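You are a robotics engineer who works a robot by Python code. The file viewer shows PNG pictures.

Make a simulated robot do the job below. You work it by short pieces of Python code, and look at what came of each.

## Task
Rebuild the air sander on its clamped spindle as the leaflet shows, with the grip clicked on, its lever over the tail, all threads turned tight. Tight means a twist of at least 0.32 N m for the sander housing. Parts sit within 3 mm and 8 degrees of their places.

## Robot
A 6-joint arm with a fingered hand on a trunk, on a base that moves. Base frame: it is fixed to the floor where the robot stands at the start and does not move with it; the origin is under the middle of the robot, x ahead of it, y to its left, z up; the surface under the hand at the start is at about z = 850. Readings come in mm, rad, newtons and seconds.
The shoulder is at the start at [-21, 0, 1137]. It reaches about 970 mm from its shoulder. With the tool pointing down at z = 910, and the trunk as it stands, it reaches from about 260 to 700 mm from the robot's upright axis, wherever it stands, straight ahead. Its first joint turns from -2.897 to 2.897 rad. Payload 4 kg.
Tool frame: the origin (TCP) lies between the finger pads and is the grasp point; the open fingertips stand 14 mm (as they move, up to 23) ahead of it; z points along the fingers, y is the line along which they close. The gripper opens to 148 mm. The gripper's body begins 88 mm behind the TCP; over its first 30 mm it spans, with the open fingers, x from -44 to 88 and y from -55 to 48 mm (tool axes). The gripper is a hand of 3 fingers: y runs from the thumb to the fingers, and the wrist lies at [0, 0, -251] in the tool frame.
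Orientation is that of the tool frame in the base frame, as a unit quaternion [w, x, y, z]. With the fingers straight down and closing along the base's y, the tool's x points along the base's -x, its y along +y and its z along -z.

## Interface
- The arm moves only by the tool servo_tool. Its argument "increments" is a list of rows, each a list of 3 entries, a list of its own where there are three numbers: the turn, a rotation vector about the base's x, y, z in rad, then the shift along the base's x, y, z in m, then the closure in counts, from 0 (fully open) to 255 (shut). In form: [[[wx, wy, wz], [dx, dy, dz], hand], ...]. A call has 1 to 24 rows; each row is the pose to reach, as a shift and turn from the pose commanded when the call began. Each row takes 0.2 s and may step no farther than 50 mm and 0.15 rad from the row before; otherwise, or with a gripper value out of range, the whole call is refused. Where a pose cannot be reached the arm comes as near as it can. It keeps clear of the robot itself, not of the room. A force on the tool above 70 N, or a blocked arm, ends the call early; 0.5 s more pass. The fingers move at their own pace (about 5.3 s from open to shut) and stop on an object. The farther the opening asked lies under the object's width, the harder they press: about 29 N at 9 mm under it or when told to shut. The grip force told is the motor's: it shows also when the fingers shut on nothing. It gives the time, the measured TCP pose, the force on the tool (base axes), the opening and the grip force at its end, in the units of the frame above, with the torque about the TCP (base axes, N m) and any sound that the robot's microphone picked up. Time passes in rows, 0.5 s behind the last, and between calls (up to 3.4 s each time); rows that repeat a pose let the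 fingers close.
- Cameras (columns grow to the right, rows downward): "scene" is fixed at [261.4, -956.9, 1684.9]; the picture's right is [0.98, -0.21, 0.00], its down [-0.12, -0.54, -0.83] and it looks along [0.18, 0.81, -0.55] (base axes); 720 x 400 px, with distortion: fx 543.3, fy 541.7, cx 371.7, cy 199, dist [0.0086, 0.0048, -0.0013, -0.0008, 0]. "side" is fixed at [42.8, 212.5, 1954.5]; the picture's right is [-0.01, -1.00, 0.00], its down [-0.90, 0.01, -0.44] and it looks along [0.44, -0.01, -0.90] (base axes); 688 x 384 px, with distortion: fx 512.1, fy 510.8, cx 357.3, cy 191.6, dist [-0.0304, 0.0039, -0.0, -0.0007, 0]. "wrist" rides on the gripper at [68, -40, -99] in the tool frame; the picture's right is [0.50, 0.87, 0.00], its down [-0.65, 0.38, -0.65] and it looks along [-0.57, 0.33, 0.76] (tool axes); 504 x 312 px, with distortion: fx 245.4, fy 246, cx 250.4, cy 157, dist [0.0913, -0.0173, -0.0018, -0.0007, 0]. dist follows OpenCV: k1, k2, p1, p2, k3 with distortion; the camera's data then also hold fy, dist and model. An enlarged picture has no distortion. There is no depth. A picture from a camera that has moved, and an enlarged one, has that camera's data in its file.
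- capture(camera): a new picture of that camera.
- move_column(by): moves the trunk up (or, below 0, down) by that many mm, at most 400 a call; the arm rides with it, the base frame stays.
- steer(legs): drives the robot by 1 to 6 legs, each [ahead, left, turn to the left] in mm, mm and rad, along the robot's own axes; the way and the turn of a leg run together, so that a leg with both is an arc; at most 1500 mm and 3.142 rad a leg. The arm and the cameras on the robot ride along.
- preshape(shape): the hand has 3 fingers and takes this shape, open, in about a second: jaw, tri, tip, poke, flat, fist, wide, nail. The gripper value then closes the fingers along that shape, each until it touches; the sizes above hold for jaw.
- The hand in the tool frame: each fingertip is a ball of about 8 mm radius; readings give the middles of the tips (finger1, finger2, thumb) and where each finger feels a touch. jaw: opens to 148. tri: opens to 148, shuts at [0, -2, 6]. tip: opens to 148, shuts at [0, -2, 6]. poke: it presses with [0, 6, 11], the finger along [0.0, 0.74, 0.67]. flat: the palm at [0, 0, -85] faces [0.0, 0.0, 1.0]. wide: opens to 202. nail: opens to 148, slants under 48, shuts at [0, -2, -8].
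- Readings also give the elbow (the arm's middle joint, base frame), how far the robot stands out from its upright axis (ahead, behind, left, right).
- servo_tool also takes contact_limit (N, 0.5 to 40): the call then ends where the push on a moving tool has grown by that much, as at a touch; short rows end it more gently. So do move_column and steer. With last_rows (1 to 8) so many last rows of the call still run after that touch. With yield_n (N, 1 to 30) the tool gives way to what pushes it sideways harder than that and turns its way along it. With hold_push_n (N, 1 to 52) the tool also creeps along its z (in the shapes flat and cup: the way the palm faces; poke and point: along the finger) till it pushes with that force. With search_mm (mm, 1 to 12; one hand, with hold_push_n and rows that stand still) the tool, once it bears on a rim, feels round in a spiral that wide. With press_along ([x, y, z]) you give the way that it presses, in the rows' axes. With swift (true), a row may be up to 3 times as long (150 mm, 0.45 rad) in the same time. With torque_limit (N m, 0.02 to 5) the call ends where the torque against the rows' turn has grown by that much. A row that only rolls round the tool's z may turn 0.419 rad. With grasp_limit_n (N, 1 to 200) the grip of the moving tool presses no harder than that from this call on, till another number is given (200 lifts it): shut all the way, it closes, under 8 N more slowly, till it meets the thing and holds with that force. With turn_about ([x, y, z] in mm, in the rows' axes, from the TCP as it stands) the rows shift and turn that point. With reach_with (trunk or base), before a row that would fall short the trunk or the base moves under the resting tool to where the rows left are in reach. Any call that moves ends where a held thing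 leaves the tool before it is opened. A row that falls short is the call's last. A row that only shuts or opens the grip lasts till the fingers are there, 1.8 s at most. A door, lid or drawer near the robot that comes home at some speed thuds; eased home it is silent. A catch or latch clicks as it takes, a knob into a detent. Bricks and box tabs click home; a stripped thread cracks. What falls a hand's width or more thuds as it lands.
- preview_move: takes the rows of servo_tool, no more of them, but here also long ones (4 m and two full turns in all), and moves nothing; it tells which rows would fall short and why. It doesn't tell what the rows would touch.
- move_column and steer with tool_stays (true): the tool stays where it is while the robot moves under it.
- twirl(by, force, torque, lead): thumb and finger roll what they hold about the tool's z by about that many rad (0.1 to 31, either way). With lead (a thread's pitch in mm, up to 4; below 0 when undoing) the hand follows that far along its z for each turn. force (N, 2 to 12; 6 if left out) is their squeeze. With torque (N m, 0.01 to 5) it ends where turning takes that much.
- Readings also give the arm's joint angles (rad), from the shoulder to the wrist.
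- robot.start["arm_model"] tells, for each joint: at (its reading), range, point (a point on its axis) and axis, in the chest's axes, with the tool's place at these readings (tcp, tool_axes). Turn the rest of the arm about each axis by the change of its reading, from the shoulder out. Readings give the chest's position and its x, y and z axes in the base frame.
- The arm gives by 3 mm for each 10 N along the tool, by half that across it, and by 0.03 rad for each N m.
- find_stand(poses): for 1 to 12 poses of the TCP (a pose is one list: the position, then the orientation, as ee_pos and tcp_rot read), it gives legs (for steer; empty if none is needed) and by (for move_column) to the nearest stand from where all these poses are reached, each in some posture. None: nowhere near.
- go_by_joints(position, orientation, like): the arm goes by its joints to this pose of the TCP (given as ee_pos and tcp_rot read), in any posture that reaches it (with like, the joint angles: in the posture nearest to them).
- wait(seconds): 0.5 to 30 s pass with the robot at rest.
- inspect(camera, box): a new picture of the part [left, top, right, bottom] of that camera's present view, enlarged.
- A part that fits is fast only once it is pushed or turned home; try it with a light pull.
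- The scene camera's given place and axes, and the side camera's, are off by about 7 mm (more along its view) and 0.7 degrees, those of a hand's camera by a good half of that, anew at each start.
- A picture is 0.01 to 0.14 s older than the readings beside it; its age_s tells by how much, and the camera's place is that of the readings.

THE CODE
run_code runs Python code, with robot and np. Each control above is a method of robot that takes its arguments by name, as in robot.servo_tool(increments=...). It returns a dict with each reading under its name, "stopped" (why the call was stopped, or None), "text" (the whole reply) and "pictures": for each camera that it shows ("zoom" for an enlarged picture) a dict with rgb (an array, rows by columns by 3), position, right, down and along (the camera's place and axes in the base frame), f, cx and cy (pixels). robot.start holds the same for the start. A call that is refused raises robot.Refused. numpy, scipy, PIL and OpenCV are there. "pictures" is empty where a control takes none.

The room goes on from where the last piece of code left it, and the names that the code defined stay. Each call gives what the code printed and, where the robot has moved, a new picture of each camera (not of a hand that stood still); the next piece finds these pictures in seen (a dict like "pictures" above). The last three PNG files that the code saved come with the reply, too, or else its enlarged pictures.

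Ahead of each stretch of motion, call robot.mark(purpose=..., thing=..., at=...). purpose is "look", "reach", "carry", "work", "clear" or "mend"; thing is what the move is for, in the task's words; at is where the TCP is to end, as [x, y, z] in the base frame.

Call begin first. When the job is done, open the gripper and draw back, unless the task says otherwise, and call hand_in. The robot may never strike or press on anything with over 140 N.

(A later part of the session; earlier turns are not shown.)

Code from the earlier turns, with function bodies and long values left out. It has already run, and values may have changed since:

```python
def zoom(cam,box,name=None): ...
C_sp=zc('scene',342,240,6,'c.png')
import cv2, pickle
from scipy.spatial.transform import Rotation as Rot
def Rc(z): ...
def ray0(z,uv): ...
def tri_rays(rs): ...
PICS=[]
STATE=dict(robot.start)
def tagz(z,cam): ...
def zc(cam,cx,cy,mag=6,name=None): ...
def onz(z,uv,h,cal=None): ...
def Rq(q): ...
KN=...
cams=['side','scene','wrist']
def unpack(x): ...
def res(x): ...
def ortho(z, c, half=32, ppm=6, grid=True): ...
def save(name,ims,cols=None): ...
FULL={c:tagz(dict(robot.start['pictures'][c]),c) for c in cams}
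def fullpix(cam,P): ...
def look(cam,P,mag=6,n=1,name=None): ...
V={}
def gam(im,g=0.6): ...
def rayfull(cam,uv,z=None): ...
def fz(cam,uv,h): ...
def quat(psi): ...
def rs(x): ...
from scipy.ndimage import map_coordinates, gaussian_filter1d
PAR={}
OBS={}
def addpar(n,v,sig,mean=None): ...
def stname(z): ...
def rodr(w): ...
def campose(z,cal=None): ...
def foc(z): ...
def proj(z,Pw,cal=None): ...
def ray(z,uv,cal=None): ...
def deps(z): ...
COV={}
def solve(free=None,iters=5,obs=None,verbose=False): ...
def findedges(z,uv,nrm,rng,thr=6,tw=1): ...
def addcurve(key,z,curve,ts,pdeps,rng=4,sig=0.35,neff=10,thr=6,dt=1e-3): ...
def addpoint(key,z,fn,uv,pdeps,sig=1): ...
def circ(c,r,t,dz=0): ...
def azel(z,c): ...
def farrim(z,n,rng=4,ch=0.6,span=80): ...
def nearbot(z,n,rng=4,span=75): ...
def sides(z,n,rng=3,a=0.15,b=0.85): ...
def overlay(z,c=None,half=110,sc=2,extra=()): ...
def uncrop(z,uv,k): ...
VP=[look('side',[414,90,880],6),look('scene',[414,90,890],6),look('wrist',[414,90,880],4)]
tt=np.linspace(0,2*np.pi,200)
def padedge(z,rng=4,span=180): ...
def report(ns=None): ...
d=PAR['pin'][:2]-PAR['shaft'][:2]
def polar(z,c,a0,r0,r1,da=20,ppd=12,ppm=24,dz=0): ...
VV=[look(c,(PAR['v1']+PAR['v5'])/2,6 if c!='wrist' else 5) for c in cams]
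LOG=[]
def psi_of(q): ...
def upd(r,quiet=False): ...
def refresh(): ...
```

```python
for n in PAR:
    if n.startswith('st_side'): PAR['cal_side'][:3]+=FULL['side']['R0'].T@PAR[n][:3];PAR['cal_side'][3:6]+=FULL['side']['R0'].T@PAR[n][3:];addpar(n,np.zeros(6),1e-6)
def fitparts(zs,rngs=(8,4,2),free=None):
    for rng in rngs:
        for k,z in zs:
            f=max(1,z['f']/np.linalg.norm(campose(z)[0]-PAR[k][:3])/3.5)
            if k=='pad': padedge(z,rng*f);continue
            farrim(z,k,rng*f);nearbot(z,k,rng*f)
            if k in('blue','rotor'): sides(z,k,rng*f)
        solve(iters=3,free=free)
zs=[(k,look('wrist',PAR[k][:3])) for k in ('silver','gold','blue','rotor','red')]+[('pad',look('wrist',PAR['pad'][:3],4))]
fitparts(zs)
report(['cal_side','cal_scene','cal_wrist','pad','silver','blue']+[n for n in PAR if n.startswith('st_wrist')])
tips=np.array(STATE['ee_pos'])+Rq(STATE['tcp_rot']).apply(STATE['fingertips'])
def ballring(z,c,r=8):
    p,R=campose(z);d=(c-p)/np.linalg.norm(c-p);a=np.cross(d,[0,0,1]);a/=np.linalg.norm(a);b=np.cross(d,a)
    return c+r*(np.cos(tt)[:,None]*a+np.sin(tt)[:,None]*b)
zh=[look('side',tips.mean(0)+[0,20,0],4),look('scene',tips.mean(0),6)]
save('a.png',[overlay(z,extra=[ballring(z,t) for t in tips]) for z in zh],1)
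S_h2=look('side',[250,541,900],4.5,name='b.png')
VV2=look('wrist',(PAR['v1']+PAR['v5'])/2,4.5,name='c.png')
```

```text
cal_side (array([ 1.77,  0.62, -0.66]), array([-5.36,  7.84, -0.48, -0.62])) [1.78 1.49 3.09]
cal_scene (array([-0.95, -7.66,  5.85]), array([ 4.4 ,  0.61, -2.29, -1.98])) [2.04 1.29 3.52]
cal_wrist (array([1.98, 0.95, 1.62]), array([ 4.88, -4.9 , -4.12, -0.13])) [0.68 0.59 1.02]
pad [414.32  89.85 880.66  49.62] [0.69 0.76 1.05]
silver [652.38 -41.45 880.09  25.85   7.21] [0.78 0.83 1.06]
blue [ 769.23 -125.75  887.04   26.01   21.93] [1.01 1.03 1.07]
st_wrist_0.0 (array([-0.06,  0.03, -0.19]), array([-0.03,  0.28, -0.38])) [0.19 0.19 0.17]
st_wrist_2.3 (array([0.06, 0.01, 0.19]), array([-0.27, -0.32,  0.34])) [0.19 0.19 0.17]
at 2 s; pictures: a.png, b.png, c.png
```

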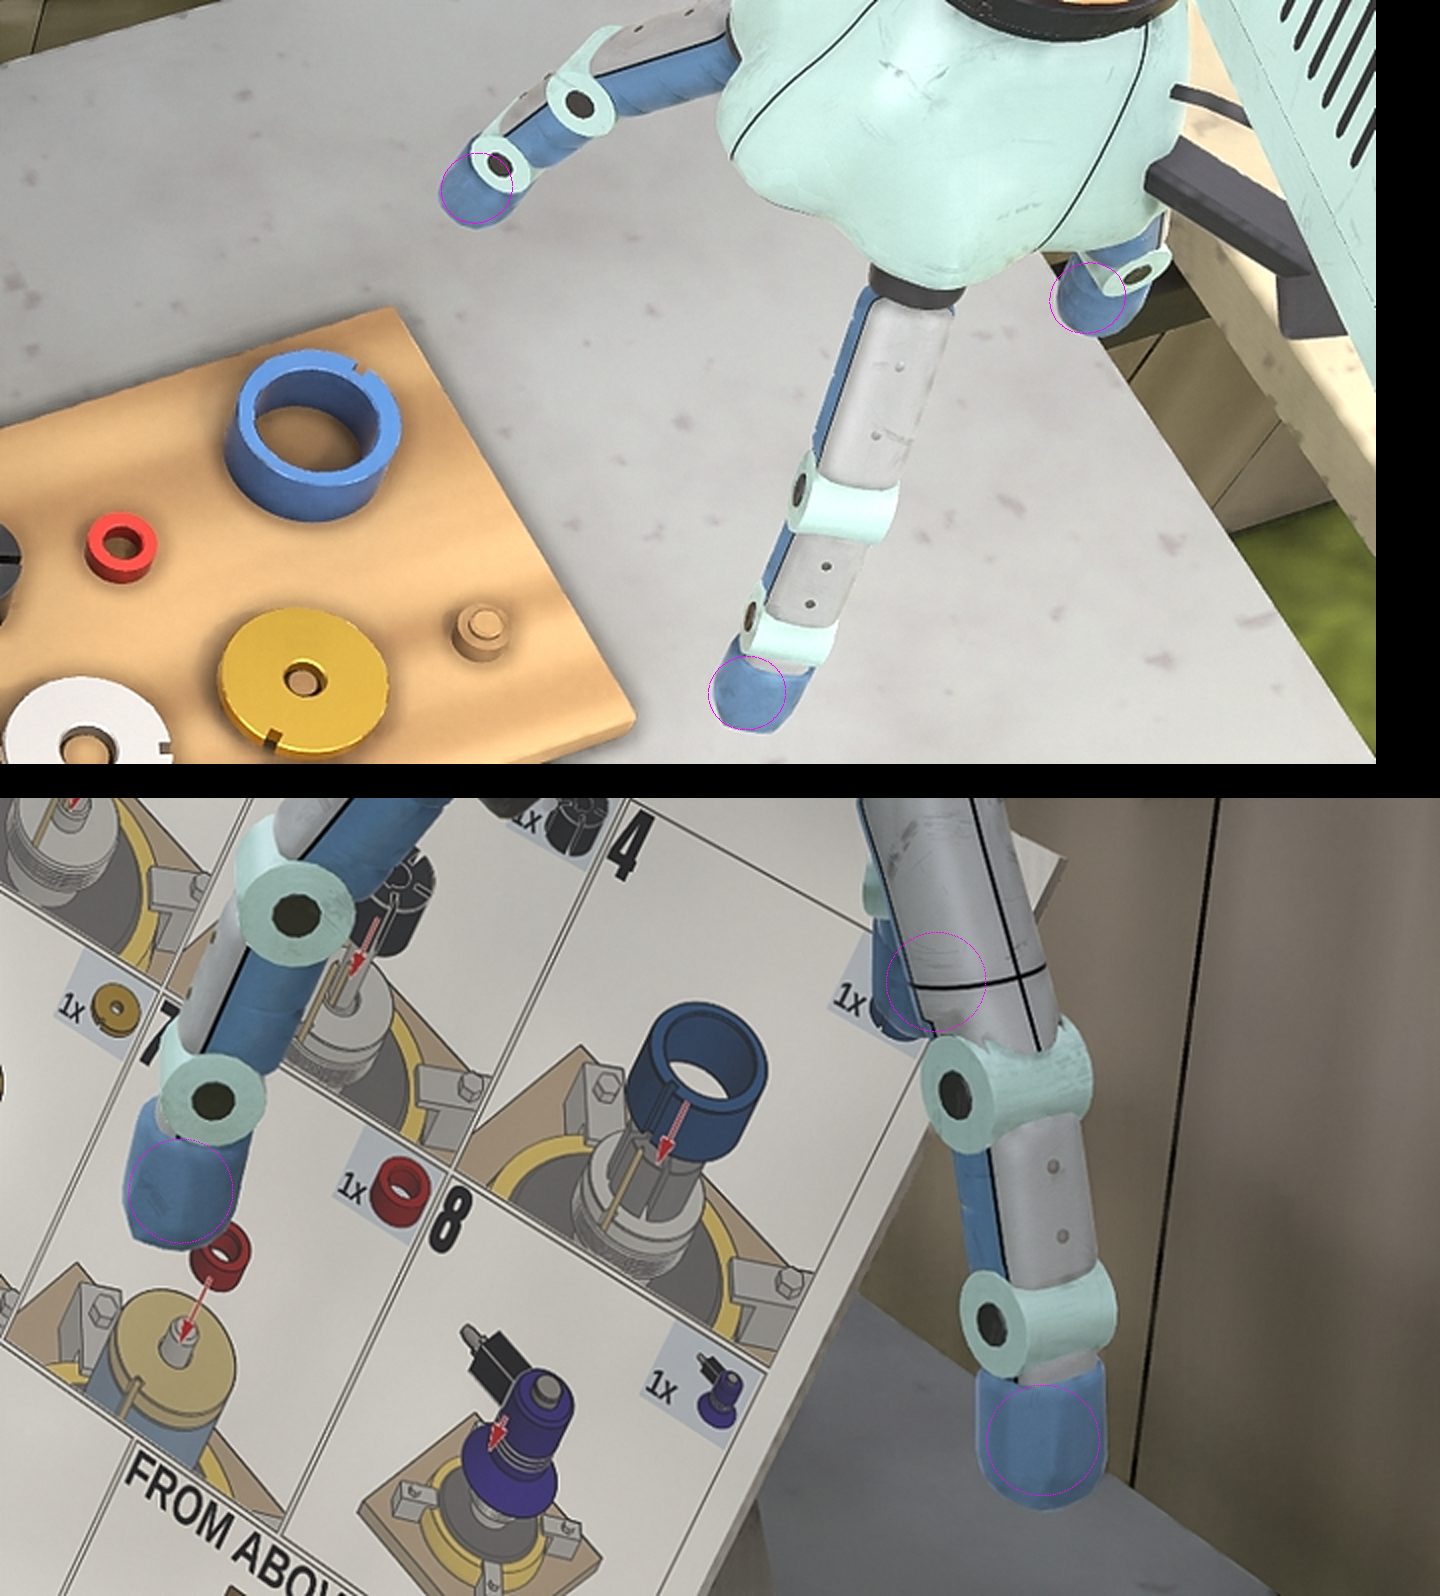

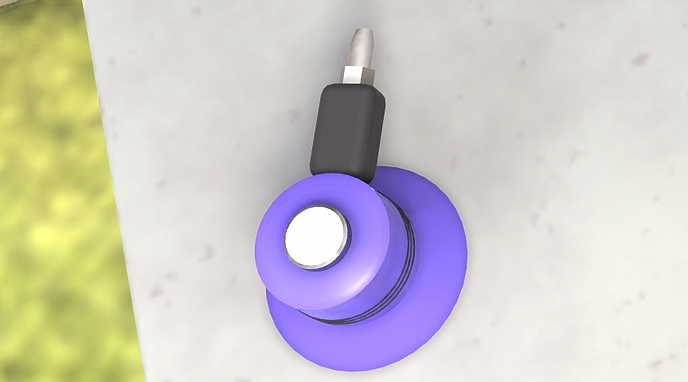

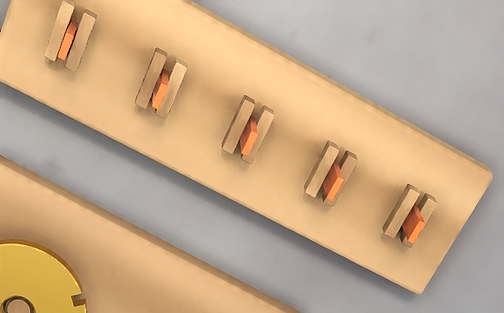

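```python
HAND=[0]
CMD={'p':np.array(STATE['ee_pos'],float),'R':Rot.from_euler('z',16.6,degrees=True)*Rq([0,0,1,0]),'psi':16.6}
def Rpsi(psi): return Rot.from_euler('z',psi,degrees=True)*Rq([0,0,1,0])
def cnt(w): return int(round(np.clip(255*(1-w/148),0,255)))
def smoothpath(pts,rad):
    pts=[np.array(p,float) for p in pts];out=[pts[0]]
    for i in range(1,len(pts)-1):
        a,b,c=pts[i-1:i+2];la,lc=np.linalg.norm((a-b)[:3]),np.linalg.norm((c-b)[:3])
        r=rad[i-1] if isinstance(rad,(list,tuple)) else rad
        A=b+(a-b)*min(r/la,0.5 if i>1 else 1);C=b+(c-b)*min(r/lc,0.5 if i<len(pts)-2 else 1)
        out+=[(1-t)**2*A+2*t*(1-t)*b+t*t*C for t in np.linspace(0,1,15)]
    return np.array(out+[pts[-1]])
def plan(wps,hand=None,step=40,astep=7.5,rad=40,nmin=2,hold=1,hand_from=0,Rend=None):
    path=smoothpath([list(CMD['p'])+[CMD['psi']]]+[list(w) for w in wps],rad)
    d=np.diff(path,axis=0);ds=np.maximum(np.linalg.norm(d[:,:3],axis=1)/step,np.abs(d[:,3])/astep)+1e-9
    S=np.r_[0,np.cumsum(ds)]
    n=max(nmin,1)
    while True:
        v=np.minimum(1,np.minimum(np.arange(n)+.7,n-np.arange(n)-.5)/2.2)
        if v.sum()>=S[-1]: break
        n+=1
    s=np.cumsum(v)/v.sum()*S[-1]
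    Q=np.stack([np.interp(s,S,path[:,k]) for k in range(4)],1)
    T0=(CMD['R']*Rpsi(CMD['psi']).inv()).as_rotvec();T1=np.zeros(3) if Rend is None else np.array(Rend)
    rows=[]
    for i,q in enumerate(Q):
        f=s[i]/S[-1];R=Rot.from_rotvec(T0*(1-f)+T1*f)*Rpsi(q[3])
        h=HAND[0] if hand is None or i<hand_from else hand
        rows.append([[float(x) for x in (R*CMD['R'].inv()).as_rotvec()],[float(x) for x in (q[:3]-CMD['p'])/1000],int(h)])
    rows+=[rows[-1]]*hold
    return rows,Q[-1],R
def brief(r):
    ps,tl=psi_of(STATE['tcp_rot'])
    print('t',r['time'],'ee',r['ee_pos'],'psi %.2f'%ps,'tilt',tl,'ee-cmd',np.array(r['ee_pos'])-CMD['p'],'F',r['force'],'T',r['wrist_torque'],'w',r['grip_width'],'ff',r['finger_force'],'stopped',r['stopped'])
    skip=('time','ee_pos','tcp_rot','force:','wrist_torque','grip_width','finger_force','shape','elbow','robot x','stands out','chest','trunk')
    print('   ',' | '.join(l for l in r['text'].split('\n') if not l.startswith(skip)))
def resync():
    CMD['p']=np.array(STATE['ee_pos'],float);CMD['R']=Rq(STATE['tcp_rot']);ps=psi_of(STATE['tcp_rot'])[0]
    CMD['psi']=ps+360*round((CMD['psi']-ps)/360)
def go(wps,hand=None,preview=False,opts={},**kw):
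    rows,q,R=plan(wps,hand,**kw)
    if preview: print(len(rows),robot.preview_move(increments=rows[:24])['text']);return
    assert len(rows)<=24,len(rows)
    r=upd(robot.servo_tool(increments=rows,**opts),True)
    HAND[0]=rows[-1][2];CMD.update(p=q[:3].copy(),R=R,psi=q[3])
    if r['stopped']: resync()
    brief(r);return r
c=PAR['silver']
go([[c[0],c[1],1000,59.3],[c[0],c[1],915,59.3]],cnt(70),preview=True)
r=go([[c[0],c[1],1000,59.3],[c[0],c[1],915,59.3]],cnt(70),nmin=13,rad=60)
print(r['pictures'].keys());print(r['text'])
```

```text
12 every row is in reach
fingertips at the last pose, as now bent (base frame): [[581.0, -82.0, 909.0], [654.0, 40.0, 909.0], [723.0, -84.0, 909.0]]
t 5.1 ee [652.6, -41.6, 913.6] psi 59.33 tilt [-0.1  -0.06] ee-cmd [ 0.22 -0.15 -1.4 ] F [-0.7, -0.2, 0.4] T [0.01, 0.0, 0.0] w 70.3 ff 0.1 stopped None
    fingertips: [[36.0, 20.6, 6.4], [-36.7, 21.8, 6.3], [0.1, -42.7, 6.0]] | joint angles: [0.124, 0.661, 0.0, 1.55, 0.024, 0.808, -2.456] | joints allow a turn about the tool's z of: [5.411, -0.524]
dict_keys([])
time: 5.1
ee_pos: [652.6, -41.6, 913.6]
tcp_rot: [0.001, -0.495, 0.869, 0.0]
force: [-0.7, -0.2, 0.4]
wrist_torque: [0.01, 0.0, 0.0]
grip_width: 70.3
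finger_force: 0.1
shape: jaw
fingertips: [[36.0, 20.6, 6.4], [-36.7, 21.8, 6.3], [0.1, -42.7, 6.0]]
joint angles: [0.124, 0.661, 0.0, 1.55, 0.024, 0.808, -2.456]
elbow: [379.9, -86.2, 1377.3]
joints allow a turn about the tool's z of: [5.411, -0.524]
trunk travel left (down, up): [-285.0, 32.0]
robot x, y, heading: [116.0, -131.7, 0.296]
stands out: [602.0, 270.0, 359.0, 260.0]
chest position: [64.5, -145.5, 1140.4]
chest axes: [[0.9511, 0.2845, -0.1203], [-0.2865, 0.9581, 0.0], [0.1153, 0.0345, 0.9927]]
at 5 s; pictures: scene, wrist, side
```

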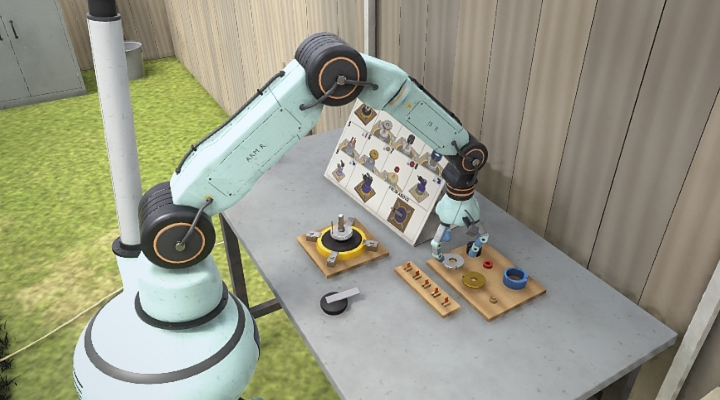

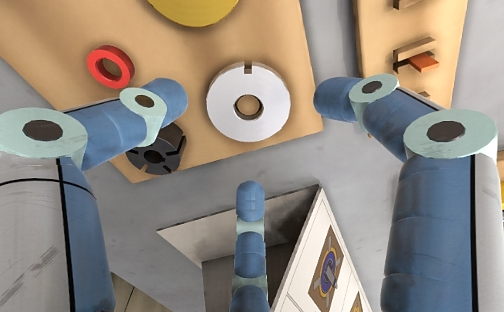

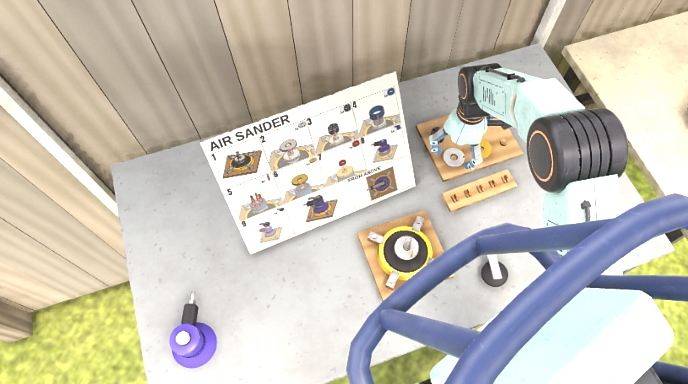

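```python
def sync():
    for c,z in seen.items():
        if c in cams: FULL[c]=tagz(dict(z),c)
sync()
def tipsw(): return np.array(STATE['ee_pos'])+Rq(STATE['tcp_rot']).apply(STATE['fingertips'])
zs=[('silver',look('wrist',PAR['silver'][:3]-[0,0,3],3.2)),('red',look('wrist',PAR['red'][:3]-[0,0,3],5))]
fitparts(zs)
report(['cal_side','cal_scene','cal_wrist','pad','silver','red','blue']+[n for n in PAR if n.startswith('st_wrist')])
save('a.png',[overlay(z) for k,z in zs],1)
zh=[look('side',tipsw().mean(0),6),look('scene',tipsw().mean(0)+[0,0,15],6)]
save('b.png',[overlay(z,extra=[ballring(z,t) for t in tipsw()]) for z in zh],1)
zw=zc('wrist',252,140,1.8);save('c.png',overlay(zw,extra=[ballring(zw,t) for t in tipsw()]))
for z in PICS:
    if z['cam']=='wrist' and 'dist' in z: print(z['t'],Rq(z['q']).inv().apply(z['position']-z['ee']),(Rq(z['q']).inv().as_matrix()@z['R0']).ravel()*100)
```

```text
cal_side (array([-0.02,  0.72, -4.03]), array([-4.87,  7.72,  0.25, -0.85])) [1.52 1.46 2.51]
cal_scene (array([-1.6 , -7.16,  2.22]), array([ 4.62,  1.54, -2.43, -2.17])) [2.   1.23 2.65]
cal_wrist (array([1.93, 1.18, 1.6 ]), array([ 3.97, -5.25, -3.79, -0.03])) [0.55 0.54 0.78]
pad [414.91  91.34 878.84  49.86] [0.42 0.45 0.74]
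silver [654.   -40.73 878.41  25.96   7.28] [0.47 0.52 0.76]
red [733.94 -61.04 871.57  11.05   8.34] [0.55 0.64 0.79]
blue [ 771.32 -125.49  885.45   26.13   22.04] [0.63 0.71 0.8 ]
st_wrist_0.0 (array([-0.21,  0.06, -0.23]), array([-0.07,  0.74, -0.35])) [0.18 0.19 0.16]
st_wrist_2.3 (array([ 0.29, -0.06,  0.16]), array([-0.73, -0.8 ,  0.01])) [0.16 0.17 0.16]
st_wrist_5.1 (array([-0.11,  0.02,  0.07]), array([0.46, 0.46, 0.28])) [0.19 0.19 0.19]
0.0 [  65.8   -40.6  -100.13] [ 50.1  -65.52 -56.54  86.54  37.94  32.73   0.   -65.33  75.71]
2.3 [ 66.91 -40.49 -99.12] [ 50.15 -65.54 -56.48  86.51  37.96  32.78  -0.04 -65.3   75.74]
5.1 [  67.61  -41.46 -100.78] [ 50.   -65.41 -56.76  86.61  37.72  32.82  -0.06 -65.57  75.5 ]
at 5 s; pictures: a.png, b.png, c.png
```

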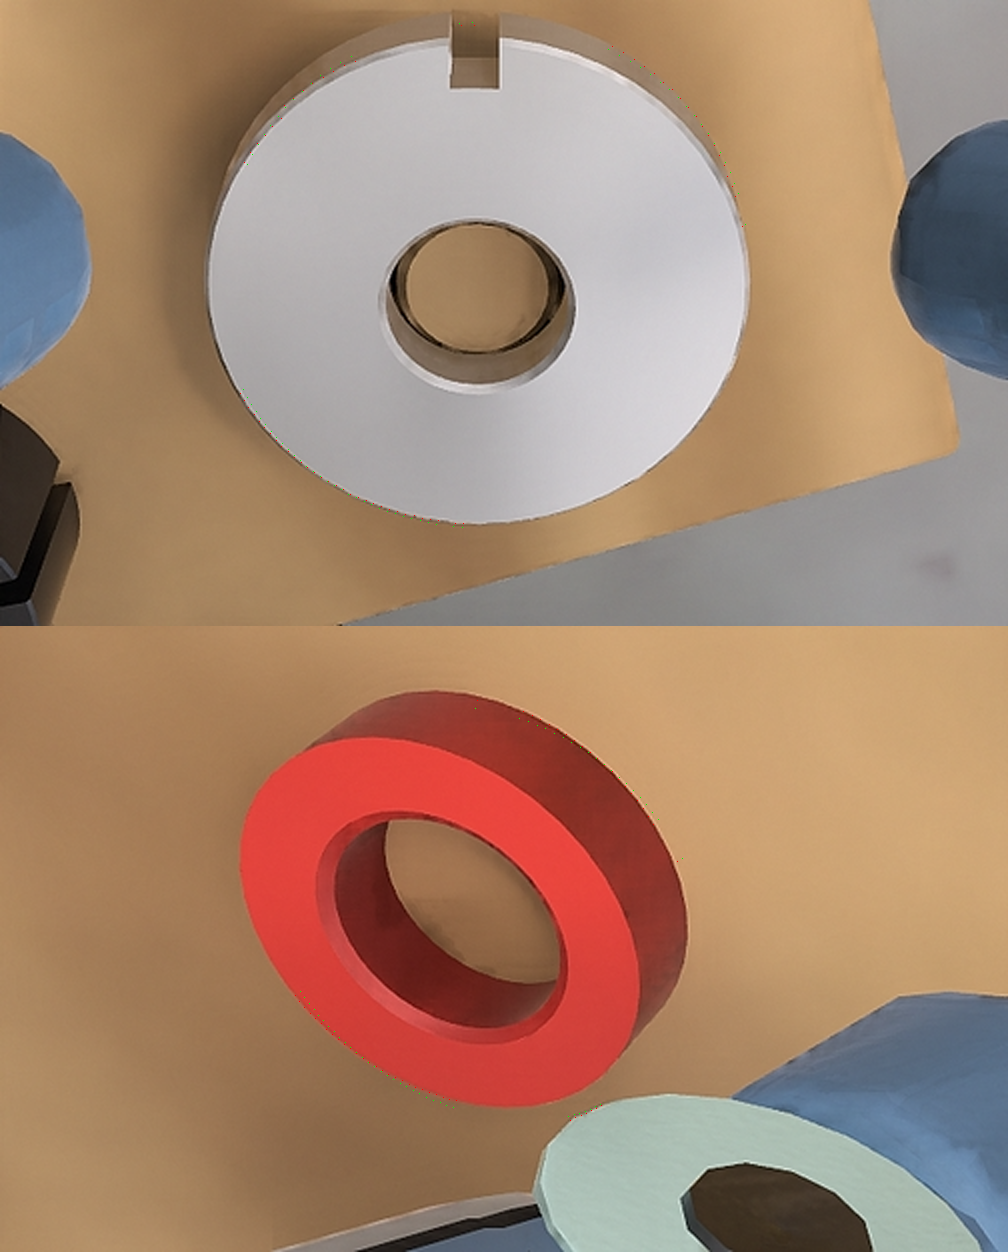

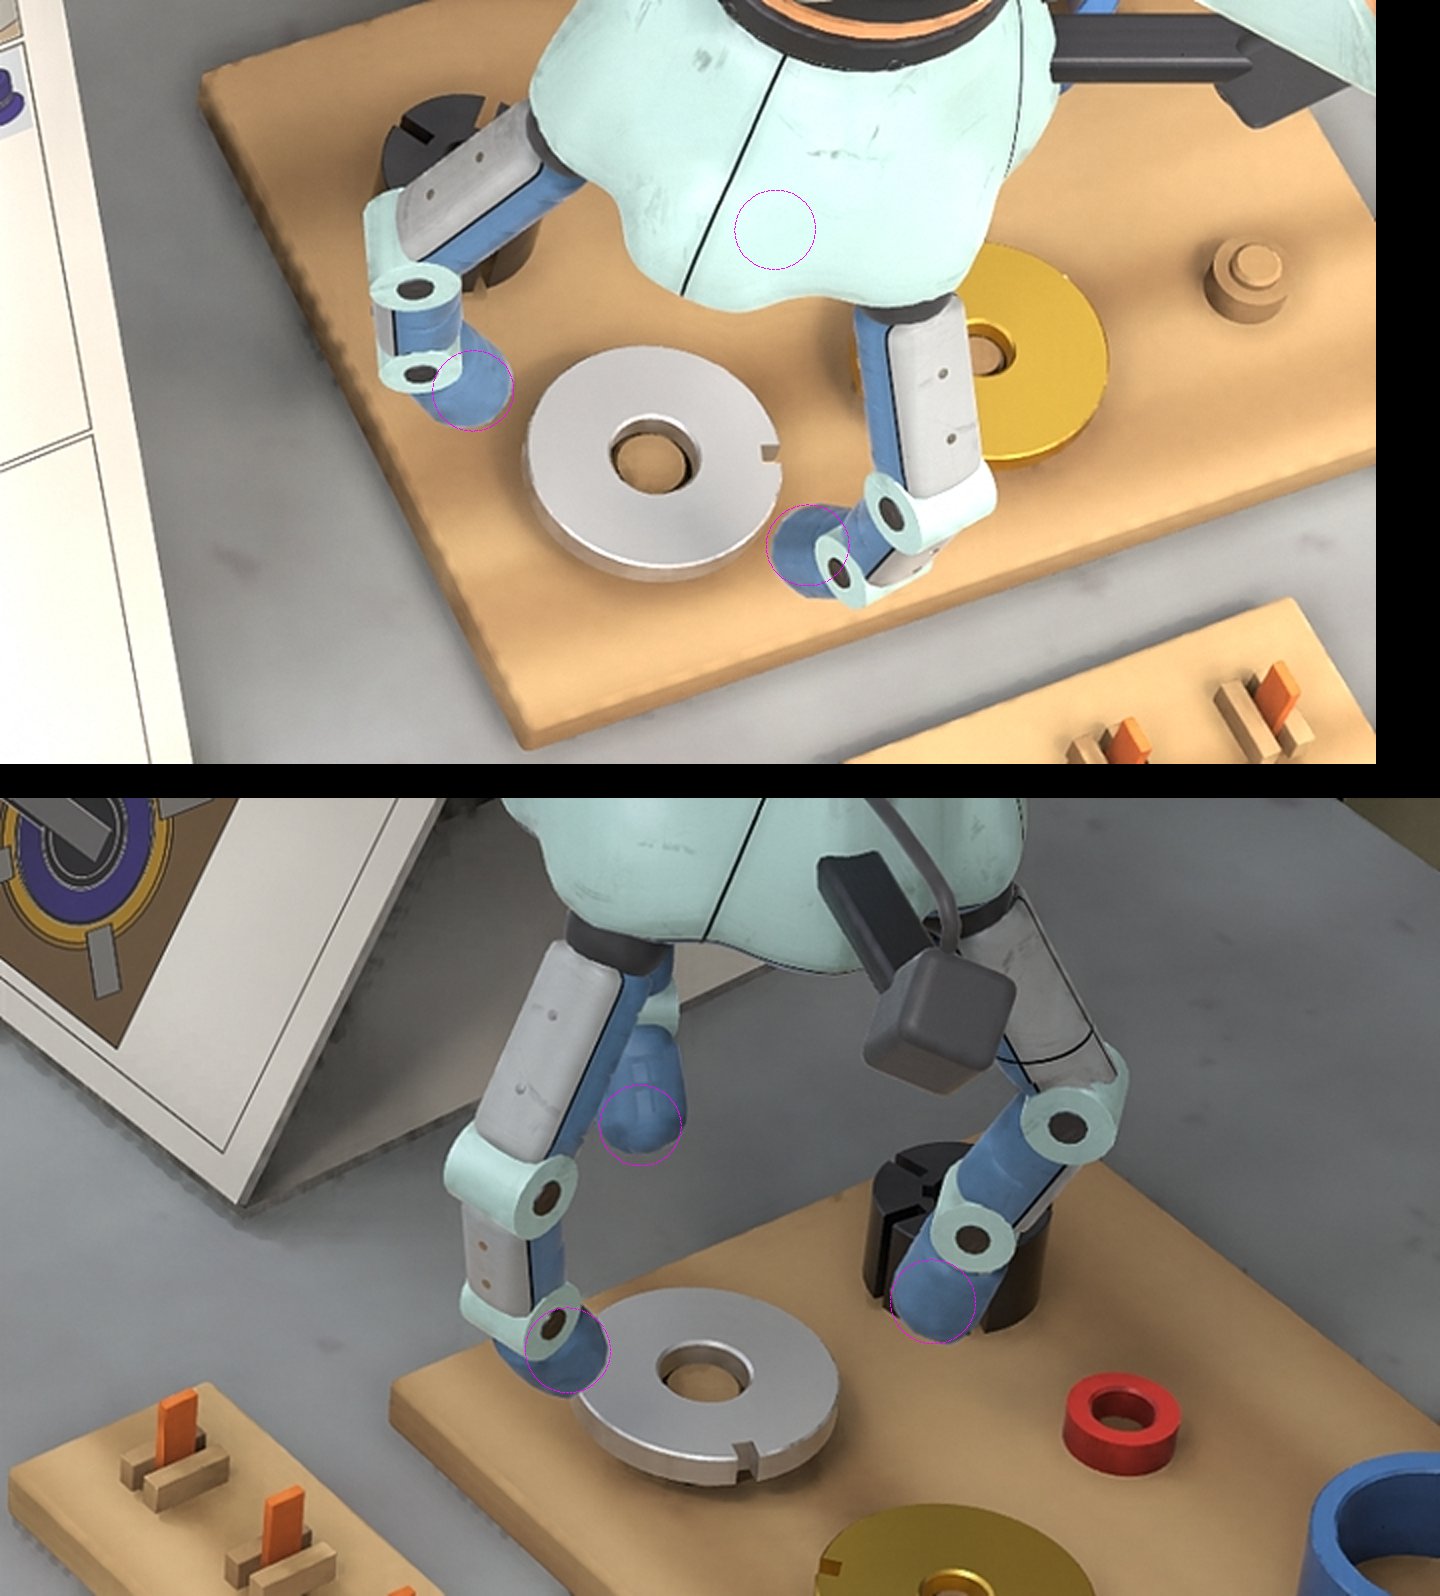

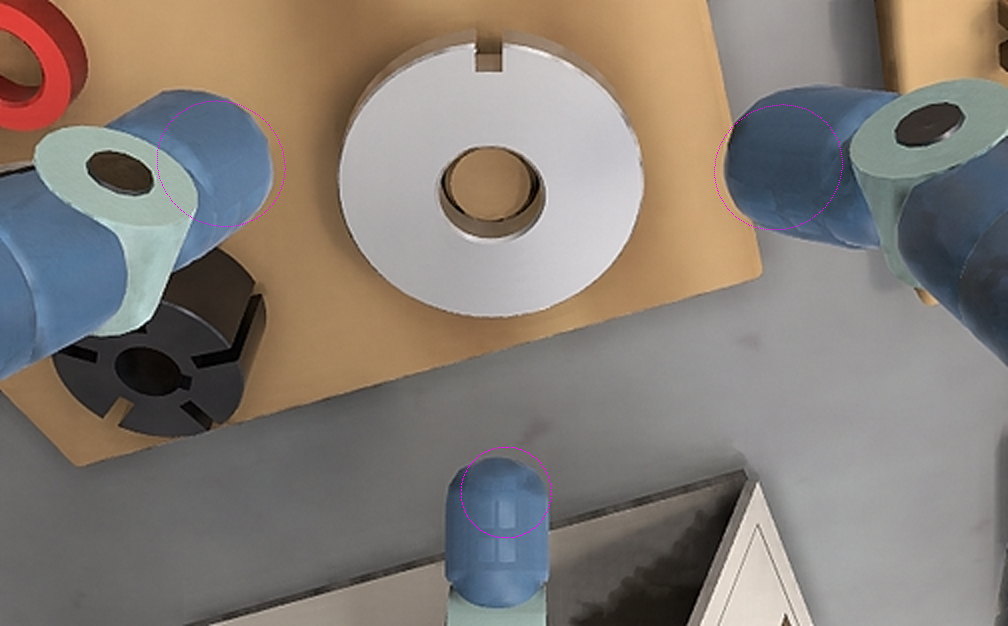

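```python
MOUNT_P=np.array([67.,-40.6,-100.]);MOUNT_R=Rq(PICS[10]['q']).inv().as_matrix()@PICS[10]['R0'];print(PICS[10]['cam'])
STP=[.5,.5,.5,.0015,.0015,.0015]
for n in PAR:
    if n.startswith('st_wrist'): addpar(n,np.zeros(6),STP)
def stname(z):
    if 'st' in z: return z['st']
    n='st_%s_%.1f'%(z['cam'],z['t']) if z['cam']=='wrist' else 'st_%s_%s'%(z['cam'],tuple(float(v) for v in np.round(z['position'],1)))
    if n not in PAR: addpar(n,np.zeros(6),STP if z['cam']=='wrist' else 1e-6)
    z['st']=n;return n
def wst(z):
    n='st_wrist_%.1f'%z['t']
    if n not in PAR: addpar(n,np.zeros(6),STP)
    return n
def toolpose(z):
    s=PAR[wst(z)]
    if 'Rt' not in z: z['Rt']=Rq(z['q']).as_matrix()
    return z['ee']+s[:3],rodr(s[3:])@z['Rt']
def campose(z,cal=None):
    c=PAR['cal_'+z['cam']]
    if z['cam']=='wrist':
        p,R=toolpose(z);return p+R@(MOUNT_P+MOUNT_R@c[:3]),R@MOUNT_R@rodr(c[3:6])
    return np.array(z['position'])+z['R0']@c[:3],z['R0']@rodr(c[3:6])
for k in list(OBS):
    if isinstance(k,tuple) and k[0].startswith('tip'): del OBS[k]
def addtip(z,i,uv,sg):
    def fn():
        p,R=toolpose(z);return p+R@z['tips'][i]
    addpoint('tip%d'%i,z,fn,uv,[wst(z)] if z['cam']!='wrist' else [],sg)
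for (z,uv,p,sg),i in zip(KN,(0,1,2,0,1,1)): addtip(z,i,uv,sg*1.5)
def h2(u,v,oy=0): return ((u+.5)/2-.5,(v-oy+.5)/2-.5)
addtip(zh[0],1,h2(470,388),2);addtip(zh[0],0,h2(811,549),2)
addtip(zh[1],0,h2(565,1350,798),2);addtip(zh[1],1,h2(644,1112,798),2.5);addtip(zh[1],2,h2(937,1298,798),2)
addtip(zw,2,h2(210,158),4);addtip(zw,0,h2(789,160),4);addtip(zw,1,h2(498,502),3)
solve(iters=3)
fitparts(zs,(8,4,2,1.5))
report(['cal_side','cal_scene','cal_wrist','pad','silver','red','blue']+[n for n in PAR if n.startswith('st_wrist')])
print('mount',MOUNT_P+MOUNT_R@PAR['cal_wrist'][:3])
def resid(filt=lambda k:True):
    for k,(fn,dp,w) in OBS.items():
        if filt(k):
            r=fn();print(k,len(r),'rms %.2f med %.2f'%(np.sqrt((r**2).mean()),np.median(r)),end='; ')
    print()
resid(lambda k:k[0].startswith('tip') or k[1] in [z['id'] for _,z in zs])
save('a.png',[overlay(z) for k,z in zs],1)
```

```text
wrist
cal_side (array([-0.69,  1.01, -5.33]), array([-5.06,  7.6 , -0.47, -0.87])) [1.75 1.62 2.82]
cal_scene (array([-0.81, -7.15,  0.23]), array([ 4.39,  0.73, -2.52, -1.94])) [2.19 1.32 2.96]
cal_wrist (array([2.13, 1.83, 2.11]), array([ 5.54, -5.55, -3.99,  0.51])) [0.44 0.39 0.62]
pad [414.61  91.84 877.96  49.94] [0.62 0.61 0.72]
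silver [654.28 -40.31 877.36  26.05   7.19] [0.51 0.53 0.71]
red [734.35 -60.62 870.64  11.02   8.52] [0.59 0.64 0.73]
blue [ 771.89 -125.16  884.45   26.18   22.07] [0.66 0.71 0.73]
st_wrist_0.0 (array([-0.05, -0.12, -0.05]), array([ 0.38, -0.81, -0.15])) [0.37 0.39 0.36]
st_wrist_2.3 (array([ 0.23, -0.08, -0.38]), array([-0.75,  0.14,  1.3 ])) [0.33 0.35 0.34]
st_wrist_5.1 (array([-0.19,  0.13,  0.4 ]), array([-0.65, -0.29, -1.36])) [0.4  0.41 0.44]
mount [ 65.68 -37.37 -99.6 ]
('silver_far', 59) 80 rms 1.02 med 0.06; ('silver_bot', 59) 53 rms 1.98 med 0.34; ('red_far', 60) 80 rms 0.32 med 0.12; ('red_bot', 60) 60 rms 0.31 med 0.12; ('tip0', 12) 2 rms 0.01 med 0.00; ('tip1', 12) 2 rms 0.15 med -0.10; ('tip2', 12) 2 rms 0.62 med -0.52; ('tip0', 13) 2 rms 0.21 med -0.14; ('tip1', 13) 2 rms 0.41 med 0.36; ('tip1', 14) 2 rms 0.20 med -0.16; ('tip1', 61) 2 rms 1.02 med 0.80; ('tip0', 61) 2 rms 0.98 med -0.85; ('tip0', 62) 2 rms 0.84 med -0.44; ('tip1', 62) 2 rms 1.47 med 0.45; ('tip2', 62) 2 rms 1.08 med -0.85; ('tip2', 63) 2 rms 0.35 med 0.28; ('tip0', 63) 2 rms 1.11 med -0.56; ('tip1', 63) 2 rms 1.19 med -0.40;
at 5 s; pictures: a.png
```

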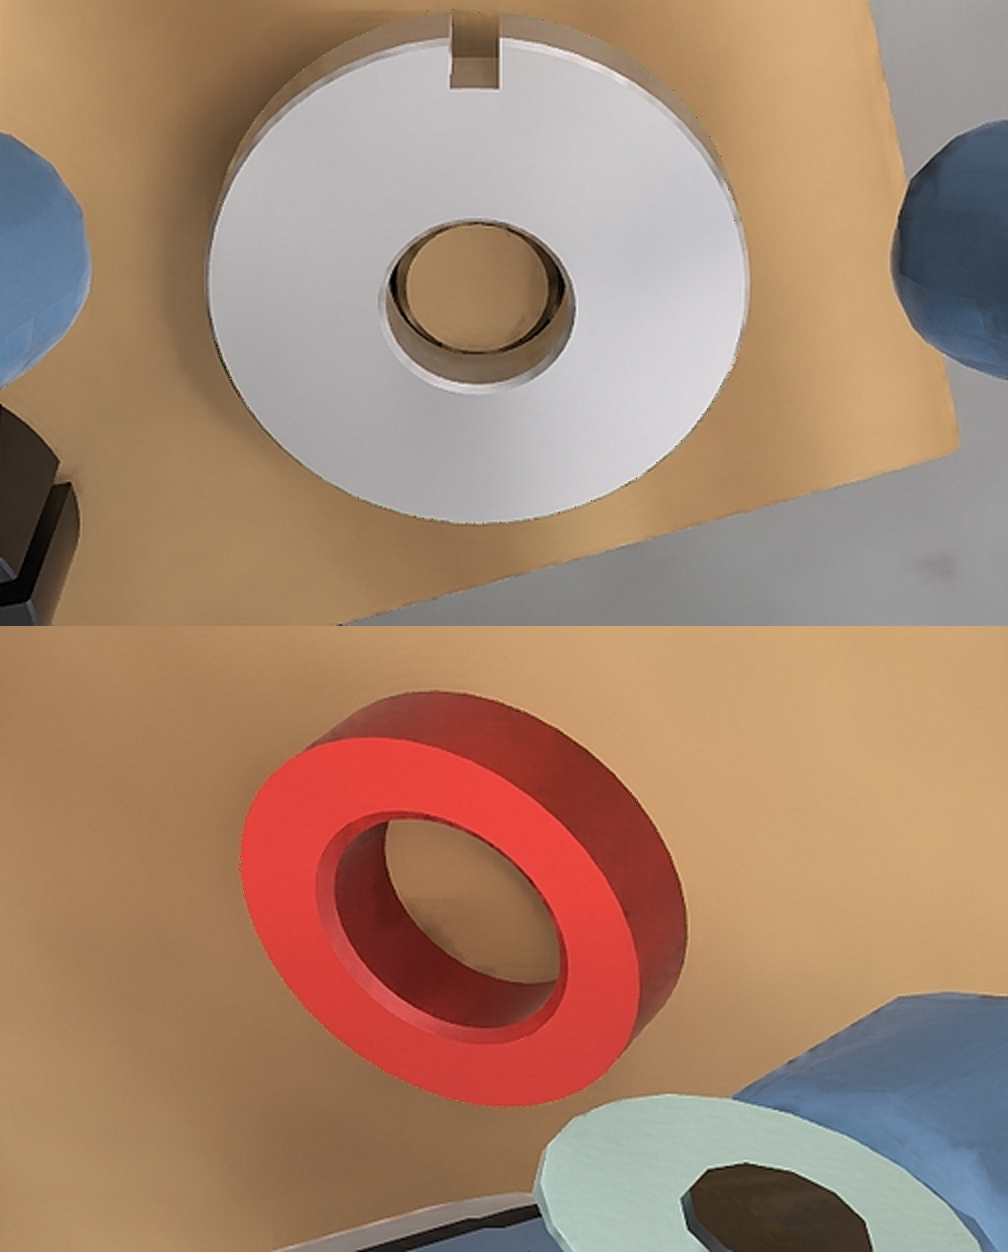

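```python
def truenow():
    return toolpose(FULL['wrist'])
def anchor(w=1.0):
    p,R=truenow();CMD['p']=CMD['p']*(1-w)+w*p
anchor()
c=PAR['silver']
robot.mark(purpose='reach',thing='front end plate (silver) of the air sander',at=[float(c[0]),float(c[1]),880])
def grab(wps,force,hand=None,**kw):
    rows,q,R=plan(wps,hand,**kw)
    rows=rows+[[rows[-1][0],rows[-1][1],255]]
    r=upd(robot.servo_tool(increments=rows,grasp_limit_n=force),True)
    HAND[0]=255;CMD.update(p=q[:3].copy(),R=R,psi=q[3])
    if r['stopped']: resync()
    brief(r);return r
r=grab([[c[0],c[1],880.0,59.3]],15,cnt(62),step=12)
```

```text
t 7.7 ee [655.6, -40.4, 880.0] psi 59.33 tilt [-0.24 -0.27] ee-cmd [ 1.32 -0.09  0.  ] F [0.1, -1.1, 0.1] T [0.01, -0.02, -0.01] w 47.2 ff 14.6 stopped None
    mean force: [0.01, 0.12, 0.18] | fingertips: [[27.0, 15.5, 5.9], [-27.7, 15.2, 5.9], [0.6, -30.0, 5.0]] | touch: [[22.6, 13.5, 4.9], [-23.0, 13.7, 6.3], [-0.5, -25.5, 5.3]] | joint angles: [0.122, 0.724, 0.0, 1.545, 0.026, 0.75, -2.456] | joints allow a turn about the tool's z of: [5.411, -0.524]
at 8 s; pictures: scene, wrist, side
```

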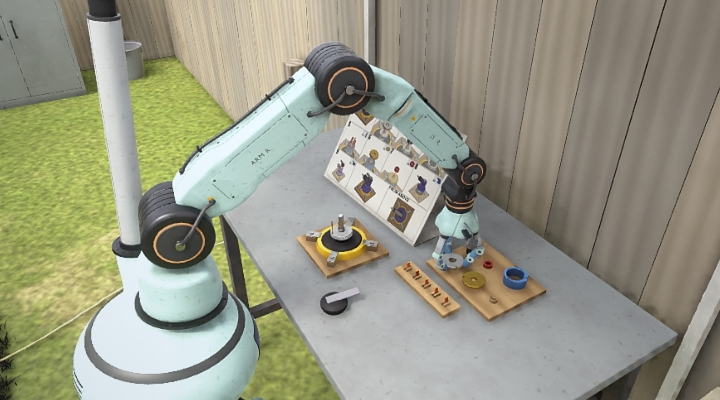

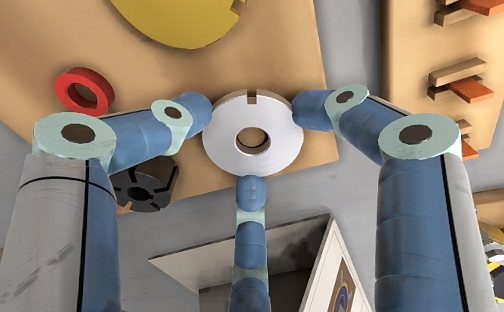

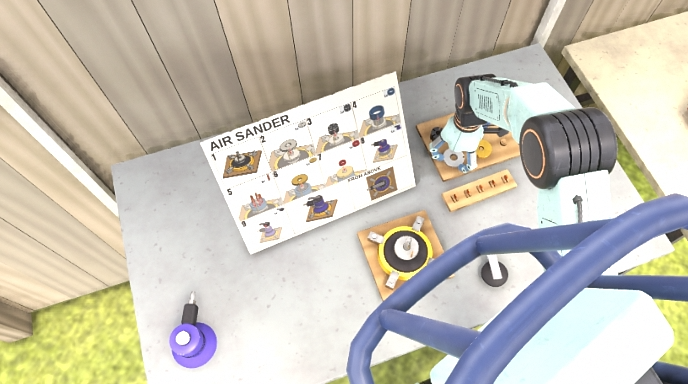

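```python
sync()
SP=PAR['shaft'][:2].copy();print(PAR['shaft'],PAR['pin'])
robot.mark(purpose='carry',thing='front end plate (silver) onto the spindle',at=[float(SP[0]),float(SP[1]),915])
p=CMD['p']
r=go([[p[0],p[1],935,59.3],[540,-5,1000,25],[SP[0],SP[1],1000,-11.25],[SP[0],SP[1],967,-11.25]],rad=[40,80,25],step=32)
```

```text
[414.62  91.8  949.86   5.98  16.  ] [391.76  84.05 942.36   1.46  36.  ]
t 10.9 ee [414.4, 91.6, 967.7] psi -11.14 tilt [-0.09  0.24] ee-cmd [-0.22 -0.2   0.7 ] F [-0.1, 0.3, -0.1] T [-0.01, -0.01, -0.04] w 47.6 ff 14.9 stopped None
    fingertips: [[27.0, 15.5, 5.9], [-27.7, 15.2, 5.9], [0.6, -30.0, 5.0]] | touch: [[23.1, 13.4, 5.8], [-23.8, 14.2, 5.8], [1.4, -25.7, 5.2]] | joint angles: [-0.342, 0.229, 0.0, 2.173, -0.079, 0.628, -0.682] | joints allow a turn about the tool's z of: [3.665, -2.269]
at 11 s; pictures: scene, wrist, side
```

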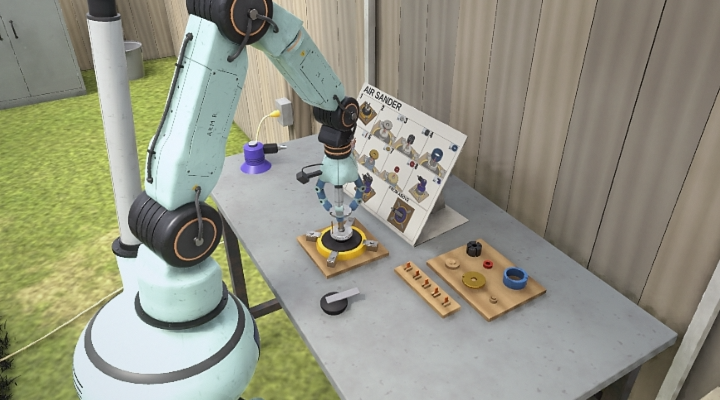

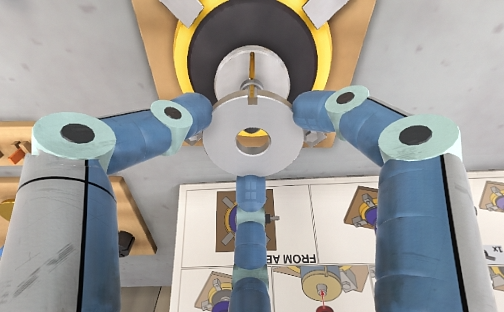

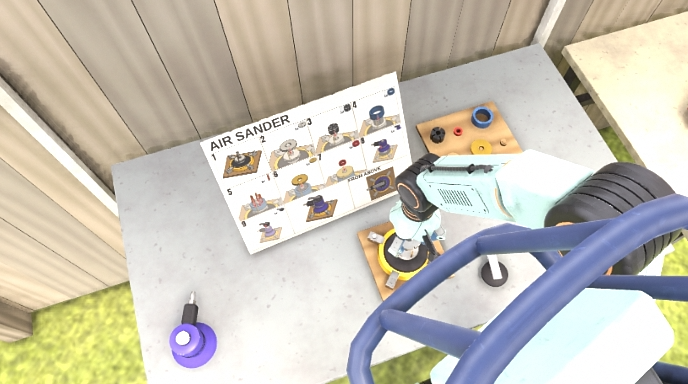

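```python
sync()
def fingerballs(z):
    p,R=toolpose(z);out=[]
    for t in z['tips']:
        r=np.hypot(t[0],t[1]);u=np.array([t[0],t[1],0])/r;k=np.array([0,0,1.])
        s=(82-r)/50
        pts=[t,u*(r+9*s-1)+k*-10,u*(r+27*s-9)+k*-38,u*33+k*-88]
        for a,b in zip(pts[:-1],pts[1:]): out+=[a+(b-a)*f for f in np.linspace(0,1,8)]
    return p+np.array(out)@R.T
def visible(z,Pw,rad=11.5):
    o=campose(z)[0];B=fingerballs(z)-o;D=Pw-o;L=np.linalg.norm(D,axis=1);D=D/L[:,None]
    al=D@B.T;d2=(B*B).sum(1)[None]-al**2
    return (d2>rad**2).all(1)
def hp(n,L):
    h=PAR[n];return h[:3]+np.asarray(L,float)@(rodr([h[3],h[4],0])@rodr([0,0,h[5]])).T
def hc(n,r,t,dz,off=(0,0)):
    h=PAR[n];return hp(n,[off[0],off[1],0])+circ([0,0,0],r,t,dz)@rodr([h[3],h[4],0]).T
def hcurve(key,z,n,cv,ts,rng,**kw):
    ok=visible(z,cv(ts))
    if ok.sum()<3: return 0
    return addcurve(n+key,z,cv,ts[ok],[n],rng,**kw)
def heldedges(z,n,Rr,Hh,rng,hole=None,notch=True,ch=0.6,bot=True,far=True,side=False,hoff=(0,0)):
    az,el=azel(z,PAR[n])
    def cv(t):
        top=(np.cos(t-az-np.pi)/np.tan(el)>1);return hc(n,Rr-ch*top,t,-ch*(~top))
    if far: hcurve('_far',z,n,cv,az+np.pi+np.radians(np.linspace(-88,88,90)),rng,dt=1e-6)
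    if bot: hcurve('_bot',z,n,lambda t:hc(n,Rr,t,-Hh),az+np.radians(np.linspace(-65,65,60)),rng)
    if hole: hcurve('_hole',z,n,lambda t:hc(n,hole,t,0,hoff),az+np.radians(np.linspace(-30,30,20)),rng,neff=3)
    if side:
        for sg in (-1,1):
            d=campose(z)[0]-PAR[n][:3];an=az+sg*np.arccos(Rr/np.hypot(d[0],d[1]))
            hcurve('_side%d'%sg,z,n,lambda t,an=an:hc(n,Rr,an+0*t,-t*Hh),np.linspace(.2,.85,20),rng,neff=4)
    if notch and z['cam']=='wrist':
        for sg in (-1,1): hcurve('_n%d'%sg,z,n,lambda t,sg=sg:hp(n,np.stack([t,2*sg+0*t,0*t],1)),np.linspace(22.5,25,12),rng,neff=4)
        hcurve('_n0',z,n,lambda t:hp(n,np.stack([22+0*t,t,0*t],1)),np.linspace(-1.4,1.4,10),rng,neff=3)
def scale(z,c): return foc(z)/np.linalg.norm(campose(z)[0]-c[:3])
def newheld(n,dz,yaw,tilt=0.02):
    p,R=truenow();addpar(n,[p[0],p[1],p[2]+dz,0,0,np.radians(yaw)],[2,2,2,tilt,tilt,.1])
def pinang():
    d=PAR['pin'][:2]-PAR['shaft'][:2];return np.degrees(np.arctan2(d[1],d[0]))%360
def hrep(n):
    h=PAR[n];p,R=truenow()
    print(n,'centre',h[:3],'tilt(rotvec deg)',np.degrees(h[3:5]),'yaw',round(np.degrees(h[5]),2),'sd',COV[n][:3],np.degrees(COV[n][3:]),'\n  rel TCP',h[:3]-p,'rel shaft',h[:3]-PAR['shaft'][:3],'pin ang',round(pinang(),2),'true TCP',p,'true-cmd',p-CMD['p'],'tool tilt',np.degrees((Rot.from_matrix(R)*Rpsi(CMD['psi']).inv()).as_rotvec()))
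OBS['conc']=(lambda:np.r_[(PAR['pad'][:2]-PAR['shaft'][:2])/0.02,(np.linalg.norm(PAR['pin'][:2]-PAR['shaft'][:2])-24)/.05],['pad','shaft','pin'],1)
newheld('h_silver',-2.7,198.75)
n='h_silver'
z1=look('wrist',PAR[n][:3]-[0,0,3],2.8);z2=zc('wrist',252,55,2.8);z3=look('scene',[SP[0],SP[1],925],6);z4=zc('wrist',252,78,5)
for rng in (1.2,.6,.3):
    heldedges(z1,n,26.05,7.1,max(2,rng*scale(z1,PAR[n])));heldedges(z3,n,26.05,7.1,max(1.5,rng*scale(z3,PAR[n])),side=True)
    padedge(z2,max(2,rng*5));sides(z4,'pin',max(2,rng*6),.15,.9)
    solve(iters=3)
hrep(n);report(['cal_wrist','shaft','pin','pad',wst(z1)])
save('a.png',[overlay(z1),overlay(z2),overlay(z4),overlay(z3,np.array([SP[0],SP[1],935]),155)],2)
```

```text
h_silver centre [414.54  92.31 965.18] tilt(rotvec deg) [-0.7  -2.15] yaw 200.04 sd [0.44 0.41 0.55] [0.19 0.3  0.2 ] 
  rel TCP [ 0.21  1.41 -2.41] rel shaft [-0.75  0.84 14.88] pin ang 198.64 true TCP [414.33  90.9  967.6 ] true-cmd [-0.29 -0.9   0.6 ] tool tilt [-0.29  0.09  0.11]
cal_wrist (array([2.33, 2.13, 2.76]), array([ 7.62, -6.59, -3.19,  0.36])) [0.4  0.36 0.54]
shaft [415.29  91.47 950.3    5.96  16.  ] [0.43 0.42 0.58]
pin [392.52  83.79 942.81   1.49  36.  ] [0.43 0.44 0.69]
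pad [415.29  91.47 878.61  49.73] [0.43 0.42 0.57]
st_wrist_10.9 (array([-0.07, -0.7 , -0.1 ]), array([-0.83,  3.1 , -0.12])) [0.38 0.36 0.32]
at 11 s; pictures: none, as the robot has not moved
```

```python
save('a.png',[overlay(z1),overlay(z2)],1);save('b.png',overlay(z4));save('c.png',overlay(z3,np.array([SP[0],SP[1],940]),130,3))
resid(lambda k:k[1] in [z['id'] for z in (z1,z2,z3,z4)])
```

```text
('h_silver_far', 70) 56 rms 1.27 med 0.33; ('h_silver_bot', 70) 4 rms 4.09 med 2.79; ('h_silver_n-1', 70) 12 rms 3.04 med 2.98; ('h_silver_n1', 70) 12 rms 1.84 med -1.52; ('h_silver_far', 72) 13 rms 0.38 med -0.37; ('h_silver_bot', 72) 20 rms 1.03 med -0.18; ('h_silver_side-1', 72) 4 rms 0.49 med -0.48; ('pad', 71) 66 rms 0.71 med -0.48; ('pin_side-1', 73) 20 rms 0.57 med 0.27; ('pin_side1', 73) 20 rms 0.55 med -0.18;
at 11 s; pictures: a.png, b.png, c.png
```

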